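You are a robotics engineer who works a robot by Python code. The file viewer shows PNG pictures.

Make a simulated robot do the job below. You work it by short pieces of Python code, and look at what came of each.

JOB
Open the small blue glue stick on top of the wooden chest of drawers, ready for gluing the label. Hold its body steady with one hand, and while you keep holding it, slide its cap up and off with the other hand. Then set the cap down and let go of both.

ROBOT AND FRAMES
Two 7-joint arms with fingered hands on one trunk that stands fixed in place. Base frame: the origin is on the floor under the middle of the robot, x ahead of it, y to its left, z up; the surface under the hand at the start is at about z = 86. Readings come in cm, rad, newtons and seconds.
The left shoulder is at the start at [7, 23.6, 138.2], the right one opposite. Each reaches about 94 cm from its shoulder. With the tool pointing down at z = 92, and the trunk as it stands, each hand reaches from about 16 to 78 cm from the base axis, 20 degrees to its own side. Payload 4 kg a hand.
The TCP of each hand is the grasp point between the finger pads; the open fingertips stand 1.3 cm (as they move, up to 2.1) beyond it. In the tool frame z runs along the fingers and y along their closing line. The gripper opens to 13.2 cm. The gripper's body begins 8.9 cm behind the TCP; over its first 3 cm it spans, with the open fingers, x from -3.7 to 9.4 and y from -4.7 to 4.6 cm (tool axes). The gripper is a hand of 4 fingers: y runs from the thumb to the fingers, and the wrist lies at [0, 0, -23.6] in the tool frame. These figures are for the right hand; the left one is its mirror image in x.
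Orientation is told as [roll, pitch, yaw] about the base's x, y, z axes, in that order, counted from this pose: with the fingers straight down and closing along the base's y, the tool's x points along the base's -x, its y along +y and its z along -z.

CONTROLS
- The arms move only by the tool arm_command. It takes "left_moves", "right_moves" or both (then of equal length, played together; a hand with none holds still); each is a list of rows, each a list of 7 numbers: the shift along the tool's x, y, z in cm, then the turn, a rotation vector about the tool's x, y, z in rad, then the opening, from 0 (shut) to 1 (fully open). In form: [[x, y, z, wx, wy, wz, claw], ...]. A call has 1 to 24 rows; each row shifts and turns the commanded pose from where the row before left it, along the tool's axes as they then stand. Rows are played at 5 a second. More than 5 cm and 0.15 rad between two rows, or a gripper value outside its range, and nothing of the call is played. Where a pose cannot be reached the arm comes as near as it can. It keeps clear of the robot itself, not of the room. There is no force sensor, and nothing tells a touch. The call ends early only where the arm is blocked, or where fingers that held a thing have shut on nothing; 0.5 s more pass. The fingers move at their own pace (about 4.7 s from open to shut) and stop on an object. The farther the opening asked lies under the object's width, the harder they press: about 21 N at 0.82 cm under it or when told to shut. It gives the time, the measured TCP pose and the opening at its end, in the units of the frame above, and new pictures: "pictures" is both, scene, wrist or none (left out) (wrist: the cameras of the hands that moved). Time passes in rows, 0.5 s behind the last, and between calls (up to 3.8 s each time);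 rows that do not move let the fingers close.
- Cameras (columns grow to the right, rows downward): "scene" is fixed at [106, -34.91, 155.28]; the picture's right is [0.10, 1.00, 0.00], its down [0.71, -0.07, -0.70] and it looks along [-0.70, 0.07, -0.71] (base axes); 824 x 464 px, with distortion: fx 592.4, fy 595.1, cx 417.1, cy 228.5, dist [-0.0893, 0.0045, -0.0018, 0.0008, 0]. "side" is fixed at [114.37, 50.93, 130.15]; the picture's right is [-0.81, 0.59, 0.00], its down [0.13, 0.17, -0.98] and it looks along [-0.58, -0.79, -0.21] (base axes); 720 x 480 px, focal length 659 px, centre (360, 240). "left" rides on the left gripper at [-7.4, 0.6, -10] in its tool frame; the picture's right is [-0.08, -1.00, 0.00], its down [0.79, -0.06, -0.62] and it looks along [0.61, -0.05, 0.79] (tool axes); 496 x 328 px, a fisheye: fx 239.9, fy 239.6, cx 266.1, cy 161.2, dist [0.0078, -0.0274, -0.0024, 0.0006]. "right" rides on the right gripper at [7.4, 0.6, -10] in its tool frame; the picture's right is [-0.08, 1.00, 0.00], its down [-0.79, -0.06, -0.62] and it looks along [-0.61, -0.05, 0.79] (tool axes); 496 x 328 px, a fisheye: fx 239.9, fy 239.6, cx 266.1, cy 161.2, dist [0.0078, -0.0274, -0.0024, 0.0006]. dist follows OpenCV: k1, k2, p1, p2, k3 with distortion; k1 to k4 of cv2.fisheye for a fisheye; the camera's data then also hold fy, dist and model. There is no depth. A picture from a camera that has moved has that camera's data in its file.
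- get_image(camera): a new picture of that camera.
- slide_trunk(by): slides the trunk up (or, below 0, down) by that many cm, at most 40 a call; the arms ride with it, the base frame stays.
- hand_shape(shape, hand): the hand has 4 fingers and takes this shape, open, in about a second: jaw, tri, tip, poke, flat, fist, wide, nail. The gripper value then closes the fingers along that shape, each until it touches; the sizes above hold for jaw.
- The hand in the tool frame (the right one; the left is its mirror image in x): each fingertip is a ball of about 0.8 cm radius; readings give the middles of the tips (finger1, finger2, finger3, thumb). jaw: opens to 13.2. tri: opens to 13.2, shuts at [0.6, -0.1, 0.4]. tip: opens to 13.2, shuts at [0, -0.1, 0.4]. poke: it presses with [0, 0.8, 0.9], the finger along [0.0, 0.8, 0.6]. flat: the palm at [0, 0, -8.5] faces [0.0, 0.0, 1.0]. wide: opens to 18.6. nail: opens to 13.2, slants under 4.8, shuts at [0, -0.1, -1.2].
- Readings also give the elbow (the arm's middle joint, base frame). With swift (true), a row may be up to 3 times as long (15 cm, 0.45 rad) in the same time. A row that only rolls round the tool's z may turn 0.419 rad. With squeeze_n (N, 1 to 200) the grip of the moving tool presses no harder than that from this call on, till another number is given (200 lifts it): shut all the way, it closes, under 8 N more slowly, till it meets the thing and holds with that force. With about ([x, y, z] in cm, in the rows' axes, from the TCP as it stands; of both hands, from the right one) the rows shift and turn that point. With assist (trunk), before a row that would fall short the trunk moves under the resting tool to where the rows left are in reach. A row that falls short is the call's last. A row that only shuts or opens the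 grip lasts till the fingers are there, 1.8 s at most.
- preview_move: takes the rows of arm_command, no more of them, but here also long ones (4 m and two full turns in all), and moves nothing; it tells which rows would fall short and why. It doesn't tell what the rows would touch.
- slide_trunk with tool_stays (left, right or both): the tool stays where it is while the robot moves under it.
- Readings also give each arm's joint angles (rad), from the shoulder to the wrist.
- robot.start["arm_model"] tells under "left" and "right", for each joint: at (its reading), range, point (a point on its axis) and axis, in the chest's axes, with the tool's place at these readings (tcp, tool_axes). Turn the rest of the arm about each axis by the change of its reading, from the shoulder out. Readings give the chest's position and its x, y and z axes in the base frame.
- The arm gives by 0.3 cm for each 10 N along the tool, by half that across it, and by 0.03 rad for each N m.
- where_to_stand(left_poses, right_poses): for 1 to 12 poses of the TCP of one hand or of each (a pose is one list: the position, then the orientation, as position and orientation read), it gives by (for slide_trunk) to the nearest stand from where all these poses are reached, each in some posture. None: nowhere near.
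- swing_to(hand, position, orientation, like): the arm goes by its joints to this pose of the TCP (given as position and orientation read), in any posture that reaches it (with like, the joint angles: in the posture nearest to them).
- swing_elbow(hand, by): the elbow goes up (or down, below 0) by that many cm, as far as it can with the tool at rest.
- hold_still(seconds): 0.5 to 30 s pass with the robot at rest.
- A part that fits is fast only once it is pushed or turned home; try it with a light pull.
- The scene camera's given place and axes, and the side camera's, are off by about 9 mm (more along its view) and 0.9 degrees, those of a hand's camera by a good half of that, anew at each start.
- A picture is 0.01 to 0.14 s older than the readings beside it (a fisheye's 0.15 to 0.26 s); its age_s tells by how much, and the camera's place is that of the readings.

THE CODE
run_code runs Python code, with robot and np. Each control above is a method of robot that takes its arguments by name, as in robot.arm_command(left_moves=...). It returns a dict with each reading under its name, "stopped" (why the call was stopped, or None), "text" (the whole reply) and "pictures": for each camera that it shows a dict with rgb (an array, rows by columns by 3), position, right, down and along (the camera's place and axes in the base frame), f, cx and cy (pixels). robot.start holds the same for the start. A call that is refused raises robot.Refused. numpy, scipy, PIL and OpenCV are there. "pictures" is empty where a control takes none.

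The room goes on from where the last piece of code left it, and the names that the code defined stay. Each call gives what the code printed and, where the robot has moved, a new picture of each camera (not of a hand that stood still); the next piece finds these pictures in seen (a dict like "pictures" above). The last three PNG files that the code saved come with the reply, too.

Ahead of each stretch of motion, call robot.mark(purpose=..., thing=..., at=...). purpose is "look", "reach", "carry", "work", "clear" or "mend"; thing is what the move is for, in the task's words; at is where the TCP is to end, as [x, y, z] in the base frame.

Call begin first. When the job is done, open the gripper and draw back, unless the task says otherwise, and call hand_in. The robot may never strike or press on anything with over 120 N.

Request:
begin()

```text
The code runs in /workdir/runs/start0.
time: 0.0
left_position: [53.5, -6.13, 110.95]
left_orientation: [0.0, 0.001, 0.0]
left_width: 13.2
left_shape: jaw
left_fingertips: [[-2.36, 7.41, 0.56], [-0.02, 7.38, 0.55], [2.32, 7.47, 0.61], [0.01, -7.54, 0.43]]
left_joint angles: [2.126, -0.133, -2.25, 1.478, -0.855, 0.609, -1.497]
left_elbow: [37.12, 16.37, 154.46]
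right_position: [46.1, -52.41, 115.28]
right_orientation: [0.002, 0.0, 0.0]
right_width: 13.2
right_shape: jaw
right_fingertips: [[2.3, 7.43, 0.48], [0.01, 7.4, 0.48], [-2.2, 7.36, 0.48], [0.03, -7.45, 0.38]]
right_joint angles: [-0.405, 2.166, 0.129, 1.733, -1.134, 0.478, 0.433]
right_elbow: [17.88, -52.26, 155.48]
trunk travel left (down, up): [-86.1, 7.9]
chest position: [0.37, -0.32, 138.04]
chest axes: [[1.0, 0.0002, -0.0034], [-0.0002, 1.0, 0.0022], [0.0034, -0.0022, 1.0]]
at 0 s; pictures: scene, right, left, side
```

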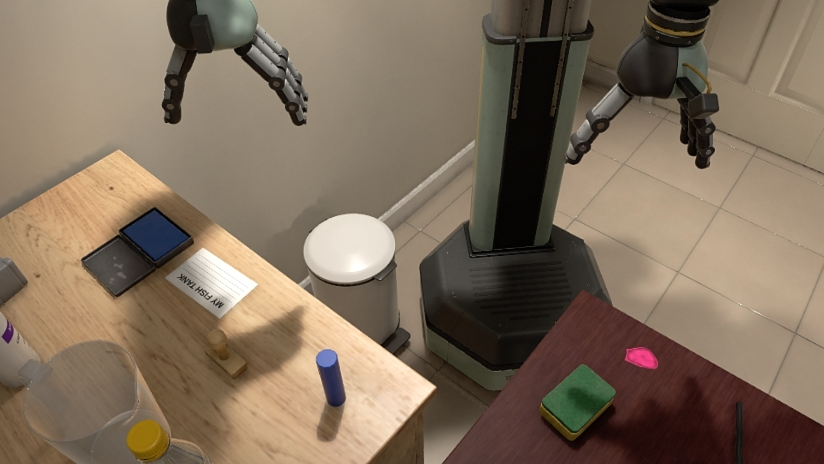

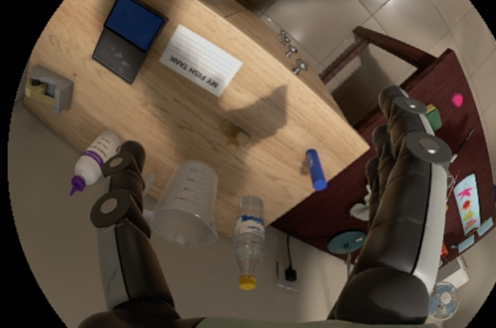

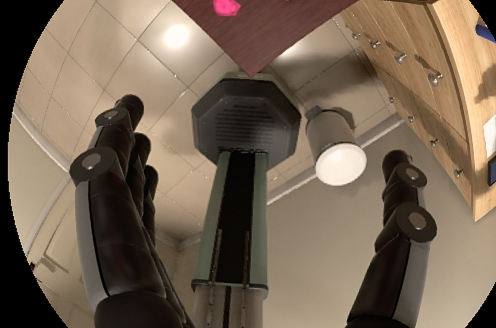

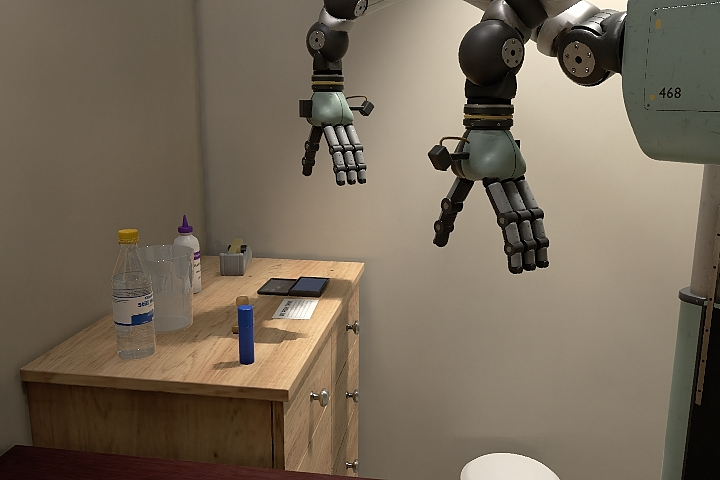

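```python
import numpy as np, cv2
from PIL import Image
S=robot.start
print(S.keys())
for k,v in S['pictures'].items():
    print(k,{a:(b if a!='rgb' else b.shape) for a,b in v.items()})
print(S['arm_model'])
def crop(img,x0,y0,x1,y1,s,name):
    im=Image.fromarray(img[y0:y1,x0:x1]).resize(((x1-x0)*s,(y1-y0)*s),Image.BICUBIC); im.save(name)
P=S['pictures']
crop(P['scene']['rgb'],290,330,380,420,10,'a.png')
crop(P['side']['rgb'],205,285,295,375,10,'b.png')
crop(P['right']['rgb'],280,130,360,210,10,'c.png')
```

```text
dict_keys(['stopped', 'text', 'time', 'left_position', 'left_orientation', 'left_width', 'left_shape', 'left_fingertips', 'left_joint angles', 'left_elbow', 'right_position', 'right_orientation', 'right_width', 'right_shape', 'right_fingertips', 'right_joint angles', 'right_elbow', 'trunk travel left (down, up)', 'chest position', 'chest axes', 'pictures', 'arm_model'])
scene {'position': array([106.  , -34.91, 155.28]), 'right': array([0.0979, 0.9952, 0.    ]), 'down': array([ 0.7098, -0.0698, -0.7009]), 'along': array([-0.6975,  0.0686, -0.7133]), 'f': 592.4, 'cx': 417.1, 'cy': 228.5, 'fy': 595.1, 'dist': array([-0.0893,  0.0045, -0.0018,  0.0008,  0.    ]), 'model': 'radial', 'age_s': 0.056, 'rgb': (464, 824, 3)}
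right {'position': array([ 38.97, -51.73, 125.38]), 'right': array([0.077 , 0.997 , 0.0019]), 'down': array([ 0.7864, -0.0619,  0.6146]), 'along': array([ 0.613 , -0.0458, -0.7888]), 'f': 239.9, 'cx': 266.1, 'cy': 161.2, 'fy': 239.6, 'dist': array([ 0.0078, -0.0274, -0.0024,  0.0006]), 'model': 'fisheye', 'age_s': 0.245, 'rgb': (328, 496, 3)}
left {'position': array([ 60.91,  -5.71, 121.01]), 'right': array([ 0.078 , -0.997 , -0.0017]), 'down': array([-0.785 , -0.0625,  0.6164]), 'along': array([-0.6146, -0.0467, -0.7875]), 'f': 239.9, 'cx': 266.1, 'cy': 161.2, 'fy': 239.6, 'dist': array([ 0.0078, -0.0274, -0.0024,  0.0006]), 'model': 'fisheye', 'age_s': 0.216, 'rgb': (328, 496, 3)}
side {'position': array([114.37,  50.93, 130.15]), 'right': array([-0.8068,  0.5909,  0.    ]), 'down': array([ 0.1253,  0.1711, -0.9772]), 'along': array([-0.5774, -0.7884, -0.2121]), 'f': 659.4, 'cx': 360.0, 'cy': 240.0, 'age_s': 0.088, 'rgb': (480, 720, 3)}
{'left': {'at': [2.12494, -0.1323, -2.24886, 1.47742, -0.85539, 0.60947, -1.49732], 'range': [[-1.15192, 2.96706], [-0.40143, 2.56563], [-2.56563, 2.56563], [0.03491, 2.51327], [-1.46608, 1.46608], [-2.00713, 2.00713], [-3.00197, 3.00197]], 'point': [[6.53, 16.52, 0.02], [6.53, 23.85, 0.0], [15.29, 22.49, 5.47], [36.51, 16.88, 16.39], [48.09, -5.22, 3.25], [52.61, -5.56, -3.16], [52.64, -5.58, -8.66]], 'axis': [[0.0, -1.0, 0.0022], [-0.5291, 0.0018, 0.8485], [-0.8411, 0.1308, -0.5248], [0.4823, 0.6205, -0.6183], [-0.8147, 0.0582, -0.577], [0.0732, 0.9973, -0.0028], [-0.0054, 0.0032, 1.0]], 'slides': [False, False, False, False, False, False, False], 'tcp': [52.74, -5.64, -26.79], 'tool_axes': [[-1.0, -0.0002, -0.0054], [-0.0002, 1.0, -0.0032], [0.0054, -0.0032, -1.0]]}, 'right': {'at': [-0.40474, 2.1663, 0.12828, 1.73259, -1.13499, 0.47822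, 0.43337], 'range': [[-1.15192, 2.96706], [-0.40143, 2.56563], [-2.56563, 2.56563], [0.03491, 2.51327], [-1.46608, 1.46608], [-2.00713, 2.00713], [-3.00197, 3.00197]], 'point': [[6.53, -15.93, 0.09], [6.53, -23.25, 0.1], [8.81, -31.87, 5.5], [17.14, -51.75, 17.19], [43.7, -48.57, 8.29], [45.26, -51.87, 1.34], [45.29, -51.89, -4.16]], 'axis': [[0.0, -1.0, 0.0022], [-0.9205, 0.0009, 0.3907], [0.2191, -0.8267, 0.5182], [0.203, 0.5581, 0.8046], [0.37, -0.8045, 0.4647], [0.9075, 0.4199, 0.0044], [0.0062, -0.0028, -1.0]], 'slides': [False, False, False, False, False, False, False], 'tcp': [45.4, -51.94, -22.3], 'tool_axes': [[-1.0, 0.0, -0.0062], [0.0, 1.0, -0.0028], [0.0062, -0.0028, -1.0]]}}
at 0 s; pictures: a.png, b.png, c.png
```

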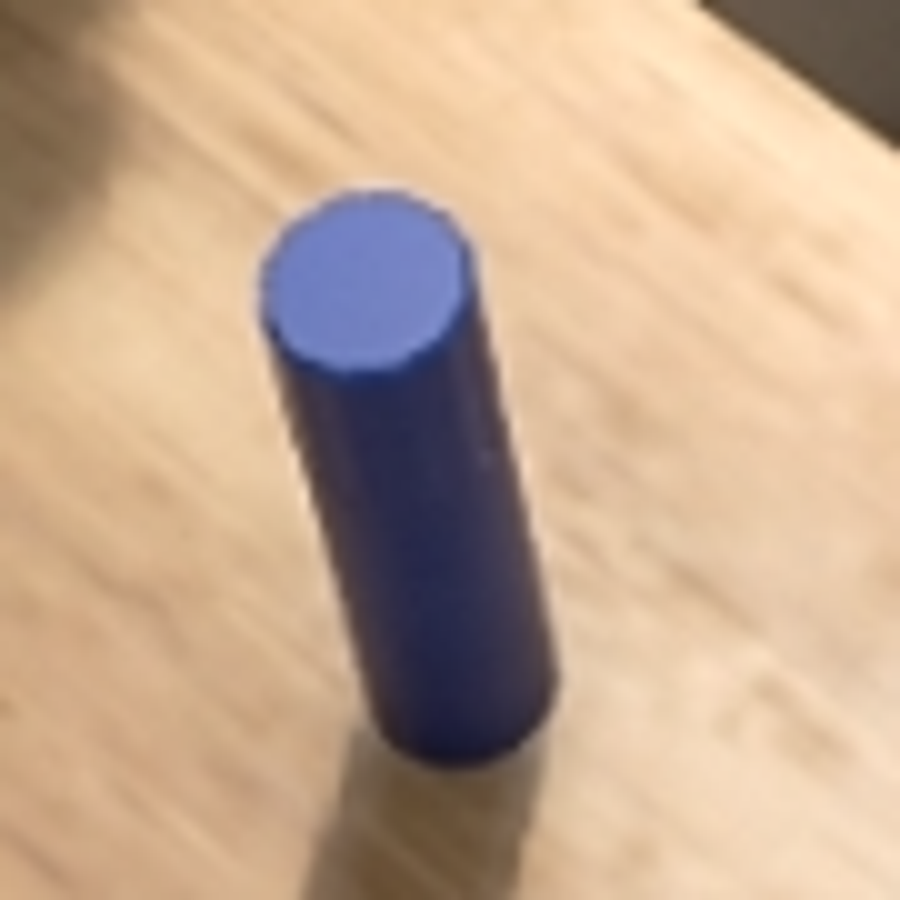

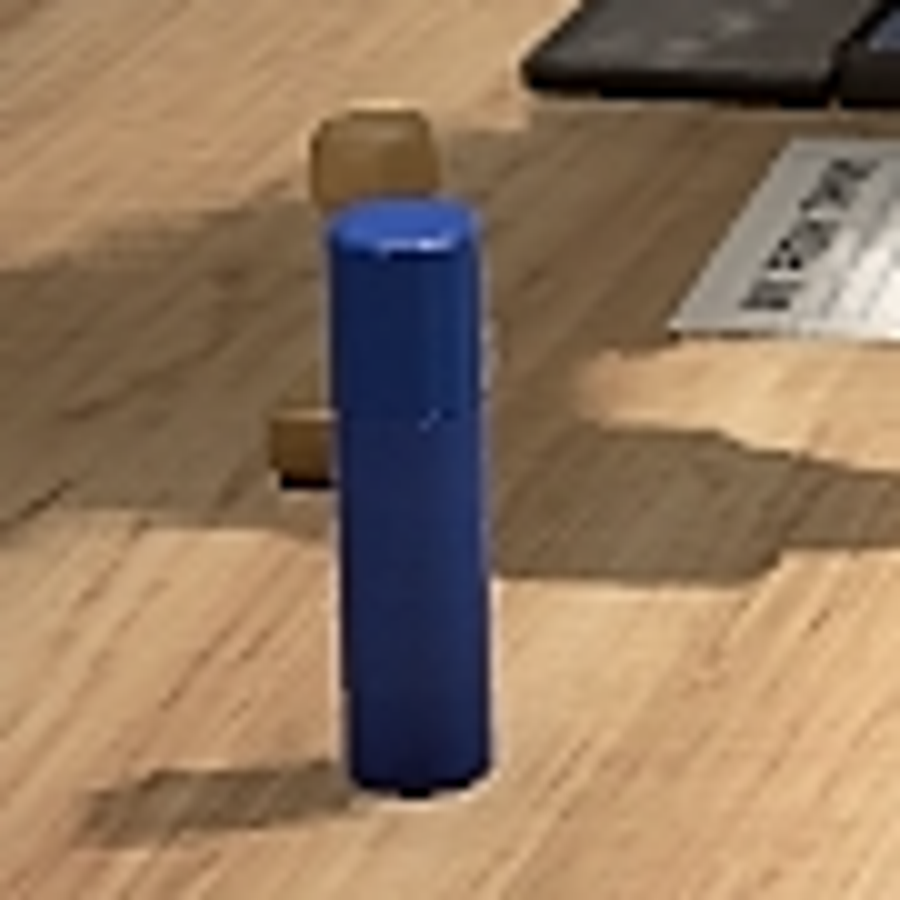

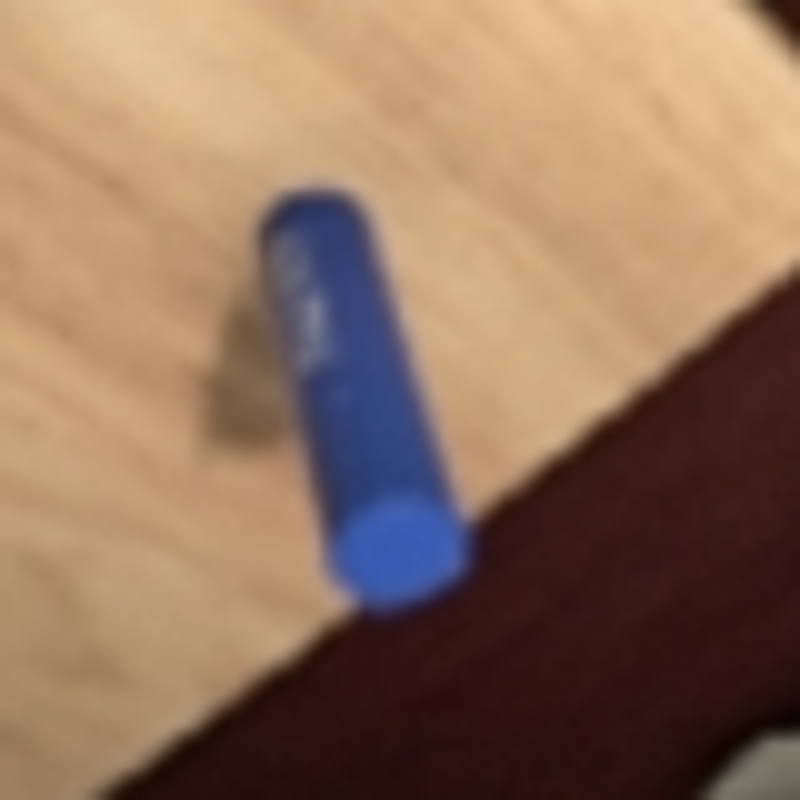

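```python
from scipy.spatial.transform import Rotation as Rot
def Kof(c): return np.array([[c['f'],0,c['cx']],[0,c.get('fy',c['f']),c['cy']],[0,0,1.]])
def Rof(c): return np.stack([c['right'],c['down'],c['along']],1)
def ray(c,u,v):
    K=Kof(c); p=np.array([[[u,v]]],float)
    if c.get('model')=='fisheye': n=cv2.fisheye.undistortPoints(p,K,np.array(c['dist'],float))[0,0]
    elif 'dist' in c: n=cv2.undistortPoints(p,K,np.array(c['dist'],float))[0,0]
    else: n=np.array([(u-c['cx'])/c['f'],(v-c['cy'])/c['f']])
    d=Rof(c)@np.array([n[0],n[1],1]); return np.array(c['position'],float),d/np.linalg.norm(d)
def proj(c,X):
    X=np.atleast_2d(np.array(X,float)); q=(X-c['position'])@Rof(c); K=Kof(c)
    if c.get('model')=='fisheye':
        r=np.hypot(q[:,0],q[:,1]); th=np.arctan2(r,q[:,2]); k=c['dist']; td=th*(1+k[0]*th**2+k[1]*th**4+k[2]*th**6+k[3]*th**8)
        return np.stack([K[0,0]*td*q[:,0]/r+K[0,2],K[1,1]*td*q[:,1]/r+K[1,2]],1)
    return cv2.projectPoints(q,np.zeros(3),np.zeros(3),K,np.array(c.get('dist',np.zeros(5)),float))[0][:,0]
def tri(rs):
    A=np.zeros((3,3));b=np.zeros(3)
    for o,d in rs:
        M=np.eye(3)-np.outer(d,d);A+=M;b+=M@o
    X=np.linalg.solve(A,b); return X,[np.round(np.linalg.norm(np.cross(X-o,d)),2) for o,d in rs]
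def onz(c,u,v,z):
    o,d=ray(c,u,v); return o+d*(z-o[2])/d[2]
np.set_printoptions(precision=2,suppress=True)
top={'scene':(326.2,357.6),'side':(244.9,307.0),'right':(319.4,184.7)}
bot={'scene':(335.5,397.8),'side':(246.6,361.6),'right':(311,153)}
for nm,o in (('top',top),('bot',bot)):
    print(nm,tri([ray(P[k],*v) for k,v in o.items()]))
    for pr in (('scene','side'),('scene','right'),('side','right')):
        print('  ',pr,tri([ray(P[k],*o[k]) for k in pr]))
corner={'scene':(436,388),'side':(291,392),'right':(369,147)}
print('corner',tri([ray(P[k],*v) for k,v in corner.items()]))
corner={'scene':(119,150),'side':(364,262)}
print('corner2',tri([ray(P[k],*v) for k,v in corner.items()]))
for nm,o in dict(stamp={'scene':(216,338),'side':(242,297),'right':(232,140)},bottle={'scene':(146,437),'side':(127,231),'right':(247,286)},).items():
    print(nm,tri([ray(P[k],*v) for k,v in o.items()]))
for k in P: Image.fromarray(P[k]['rgb']).resize((P[k]['rgb'].shape[1]*2,P[k]['rgb'].shape[0]*2),Image.BICUBIC).save(k+'.png') if k!='left' else None
```

```text
top (array([ 68.12, -43.36,  96.02]), [np.float64(1.59), np.float64(0.65), np.float64(1.31)])
   ('scene', 'side') (array([ 69.12, -41.7 ,  97.31]), [np.float64(0.36), np.float64(0.36)])
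   ('scene', 'right') (array([ 67.86, -43.21,  95.49]), [np.float64(1.4), np.float64(1.4)])
   ('side', 'right') (array([ 67.84, -44.75,  95.96]), [np.float64(0.15), np.float64(0.15)])
bot (array([ 68.16, -43.37,  86.53]), [np.float64(1.71), np.float64(0.64), np.float64(1.38)])
   ('scene', 'side') (array([ 69.19, -41.6 ,  88.01]), [np.float64(0.41), np.float64(0.41)])
   ('scene', 'right') (array([ 67.91, -43.19,  85.95]), [np.float64(1.49), np.float64(1.49)])
   ('side', 'right') (array([ 67.97, -44.77,  86.37]), [np.float64(0.07), np.float64(0.07)])
corner (array([ 67.76, -30.26,  85.94]), [np.float64(1.64), np.float64(0.37), np.float64(1.54)])
corner2 (array([ 15.63, -81.8 ,  88.65]), [np.float64(0.3), np.float64(0.3)])
stamp (array([ 60.89, -58.12,  92.25]), [np.float64(1.66), np.float64(1.38), np.float64(1.26)])
bottle (array([ 82.05, -57.46, 107.88]), [np.float64(1.46), np.float64(0.79), np.float64(1.14)])
at 0 s; pictures: scene.png, right.png, side.png
```

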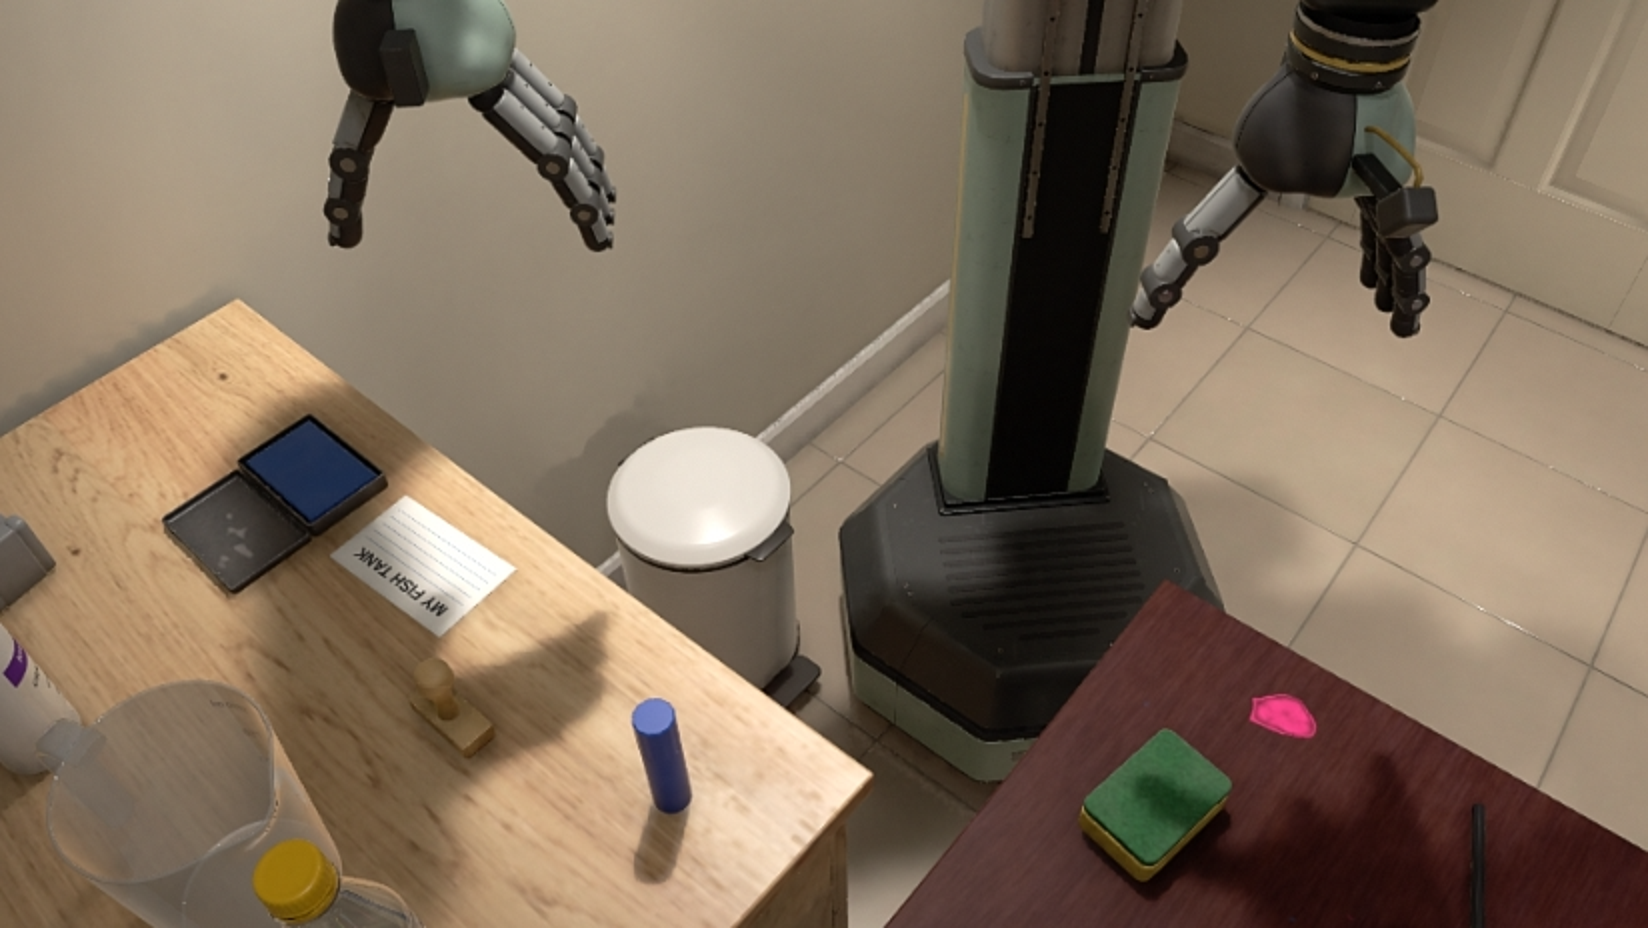

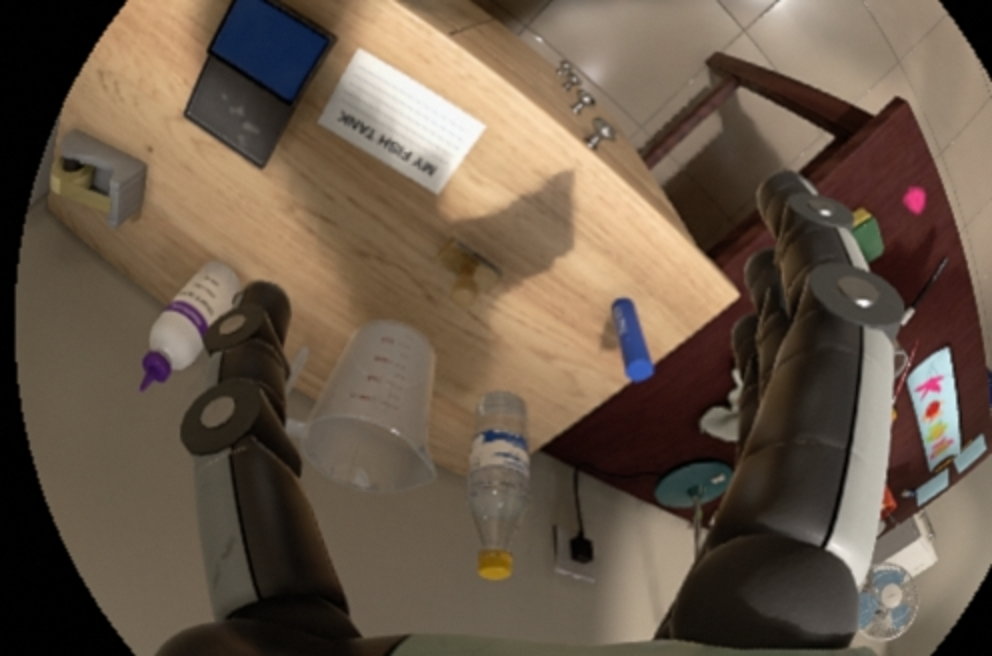

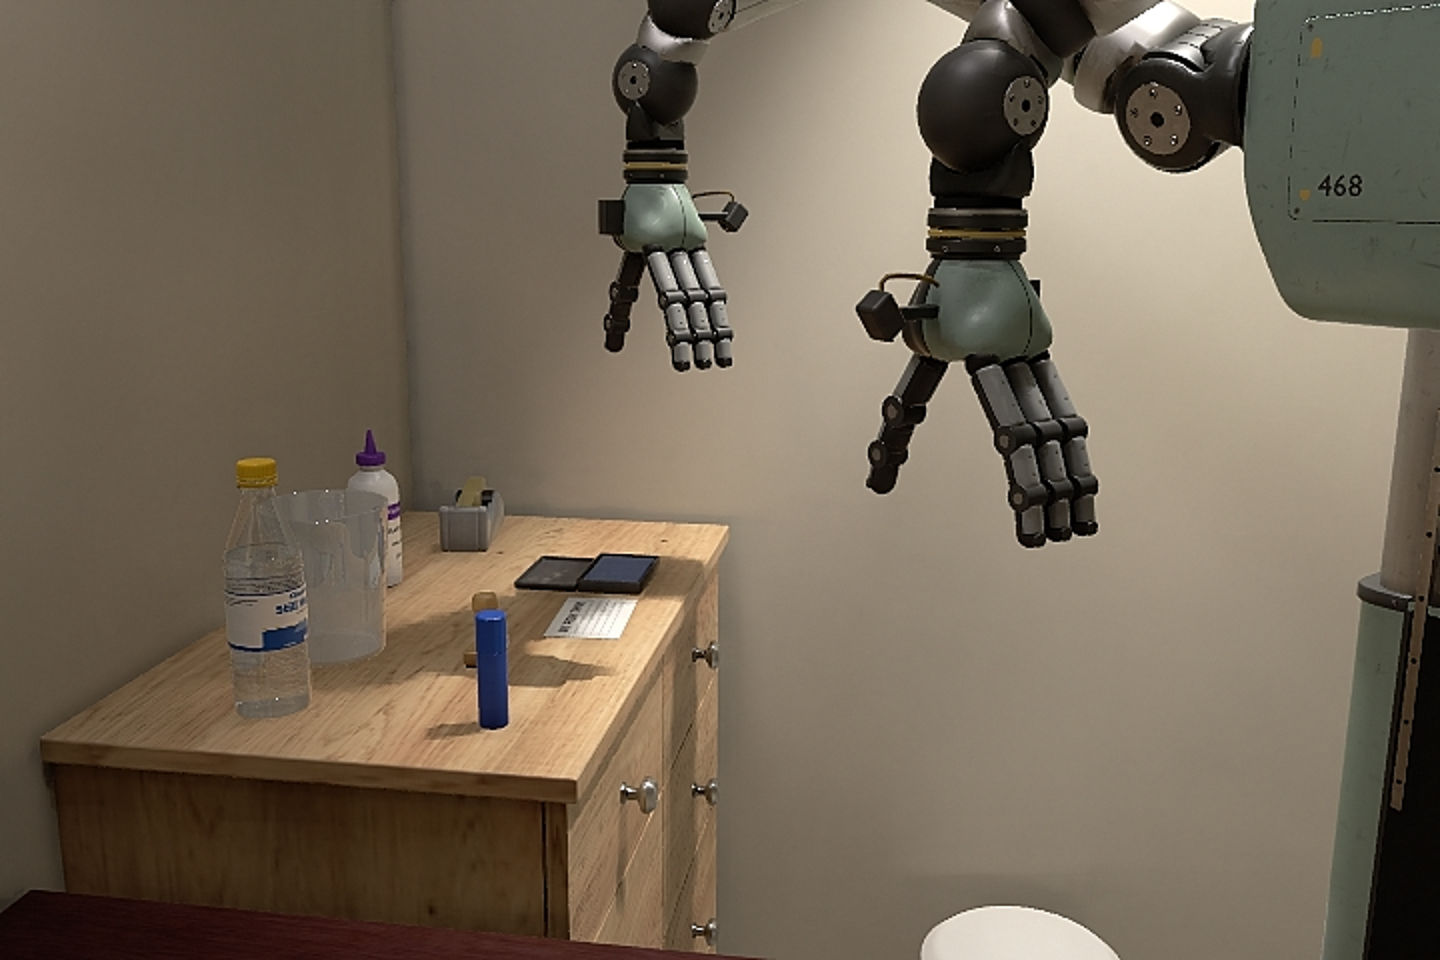

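```python
from PIL import ImageDraw
R0=np.diag([-1.,1,-1])
def Rtool(o): return Rot.from_euler('xyz',o).as_matrix()@R0
def ori(R): return Rot.from_matrix(R@R0.T).as_euler('xyz')
def tips(r,h): return np.array(r[h+'_position'])+np.array(r[h+'_fingertips'])@Rtool(r[h+'_orientation']).T
def gcrop(img,x0,y0,x1,y1,s,name=None,pts=(),step=10,gamma=1.0):
    a=img[y0:y1,x0:x1]
    if gamma!=1: a=(255*(a/255.)**gamma).astype(np.uint8)
    im=Image.fromarray(a).resize((a.shape[1]*s,a.shape[0]*s),Image.BICUBIC); d=ImageDraw.Draw(im)
    for x in range(-(-x0//step)*step,x1,step):
        X=(x-x0+.5)*s; d.line([X,0,X,8],fill='yellow'); d.text((X+2,8),str(x),fill='yellow')
        for y in range(-(-y0//step)*step,y1,step):
            Y=(y-y0+.5)*s; d.ellipse([X-1,Y-1,X+1,Y+1],fill='cyan')
    for y in range(-(-y0//step)*step,y1,step):
        Y=(y-y0+.5)*s; d.line([0,Y,8,Y],fill='yellow'); d.text((10,Y-5),str(y),fill='yellow')
    for p in pts:
        X=(p[0]-x0+.5)*s;Y=(p[1]-y0+.5)*s; r=(p[2]*s if len(p)>2 else 2); d.ellipse([X-r,Y-r,X+r,Y+r],outline='red')
    if name: im.save(name)
    return im
def tile(ims,name,cols=2):
    w=max(i.width for i in ims);h=max(i.height for i in ims);rows=-(-len(ims)//cols)
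    o=Image.new('RGB',(w*cols,h*rows))
    for k,i in enumerate(ims): o.paste(i,((k%cols)*w,(k//cols)*h))
    o.save(name)
def balls(c,X,r=0.8):
    X=np.atleast_2d(X); uv=proj(c,X); d=np.linalg.norm(X-c['position'],axis=1) if c.get('model')=='fisheye' else (X-c['position'])@c['along']
    return np.c_[uv,c['f']*r/d]
T=np.vstack([tips(S,'right'),tips(S,'left')])
bs=balls(P['scene'],T);bd=balls(P['side'],T);print(bs,bd)
tile([gcrop(P['scene']['rgb'],x,y,x+70,y+60,10,pts=bs,gamma=.6) for x,y in ((140,85),(265,85),(545,120),(665,120))],'a.png')
tile([gcrop(P['side']['rgb'],x,y,x+70,y+60,10,pts=bd,gamma=.6) for x,y in ((275,140),(320,145),(410,205),(495,230))],'b.png')
tile([gcrop(P[h]['rgb'],60,60,470,260,3,pts=balls(P[h],tips(S,h)),gamma=.6,step=20) for h in ('right','left')],'c.png',1)
```

```text
[[284.85 103.96   6.62]
 [283.39 114.8    6.77]
 [281.83 125.76   6.93]
 [158.7  122.64   6.88]
 [677.81 172.3    6.82]
 [669.93 159.82   6.67]
 [663.1  148.29   6.51]
 [551.83 165.99   6.77]] [[361.45 183.4    4.41]
 [351.07 184.35   4.46]
 [340.8  185.28   4.51]
 [307.45 176.11   4.06]
 [512.78 269.8    6.84]
 [525.82 266.67   6.72]
 [539.18 264.41   6.61]
 [439.98 243.66   5.85]]
at 0 s; pictures: a.png, b.png, c.png
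```

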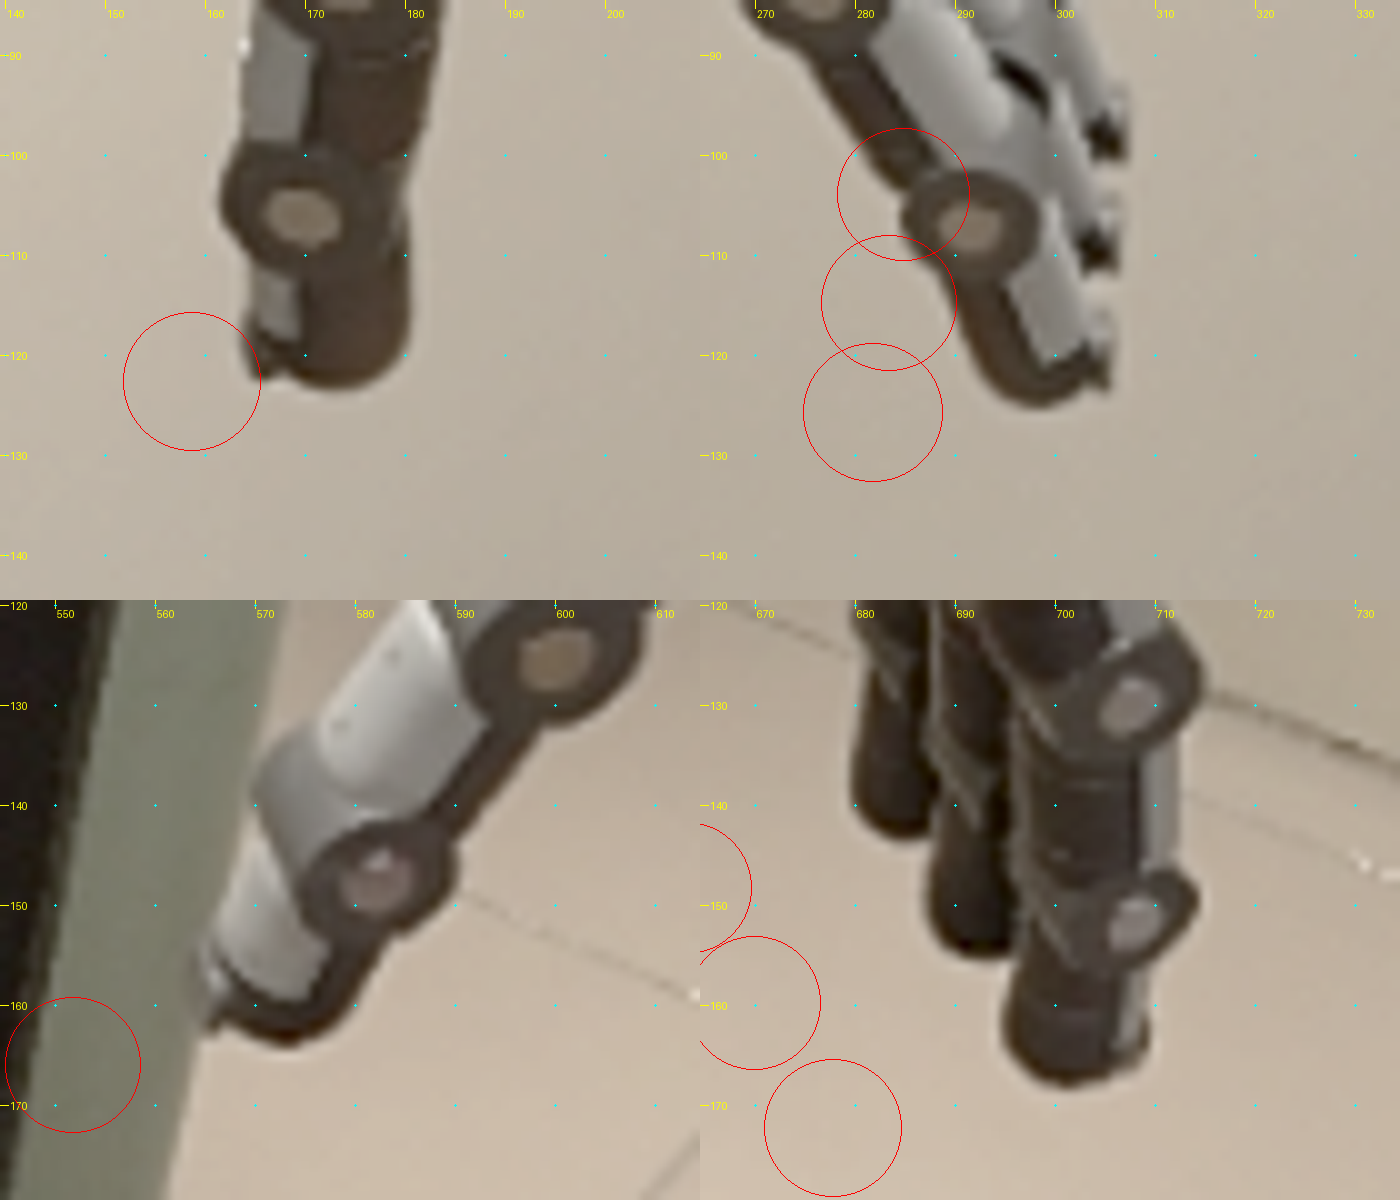

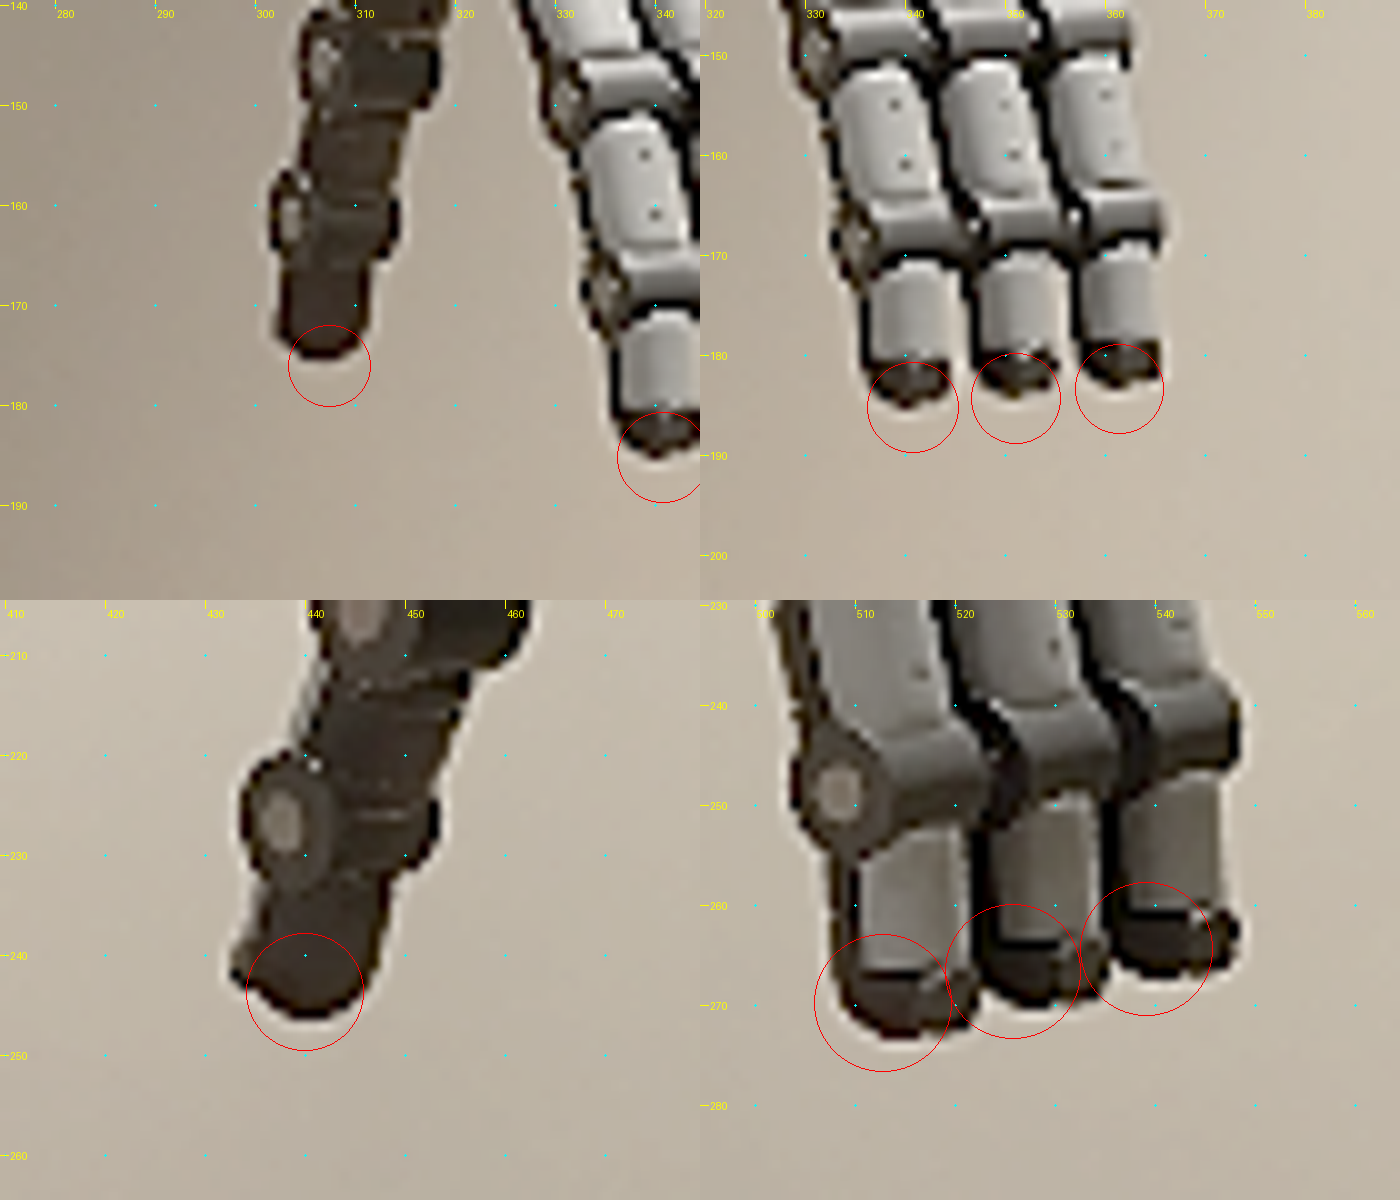

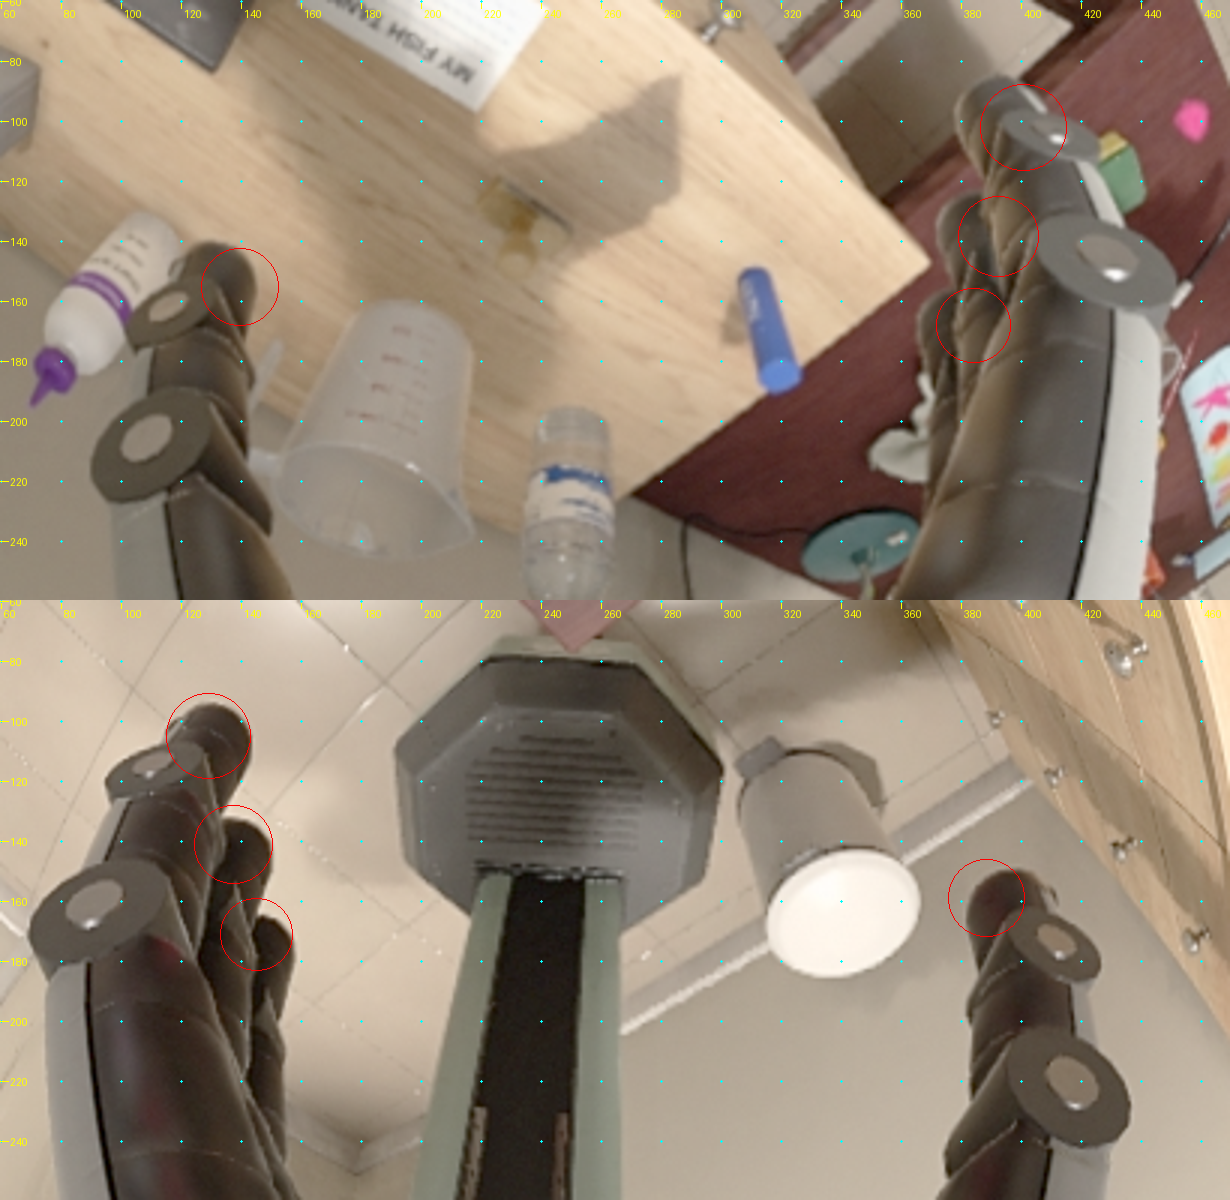

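```python
tile([gcrop(P['scene']['rgb'],70,190,270,330,6),gcrop(P['scene']['rgb'],500,270,700,450,5,gamma=.7)],'a.png',1)
tile([gcrop(P['side']['rgb'],245,250,375,330,9),gcrop(P['side']['rgb'],245,330,375,420,9)],'b.png',1)
tile([gcrop(P['right']['rgb'],80,0,320,110,6),gcrop(P['right']['rgb'],256,20,496,160,6,gamma=.7)],'c.png',1)
```

```text
at 0 s; pictures: a.png, b.png, c.png
```

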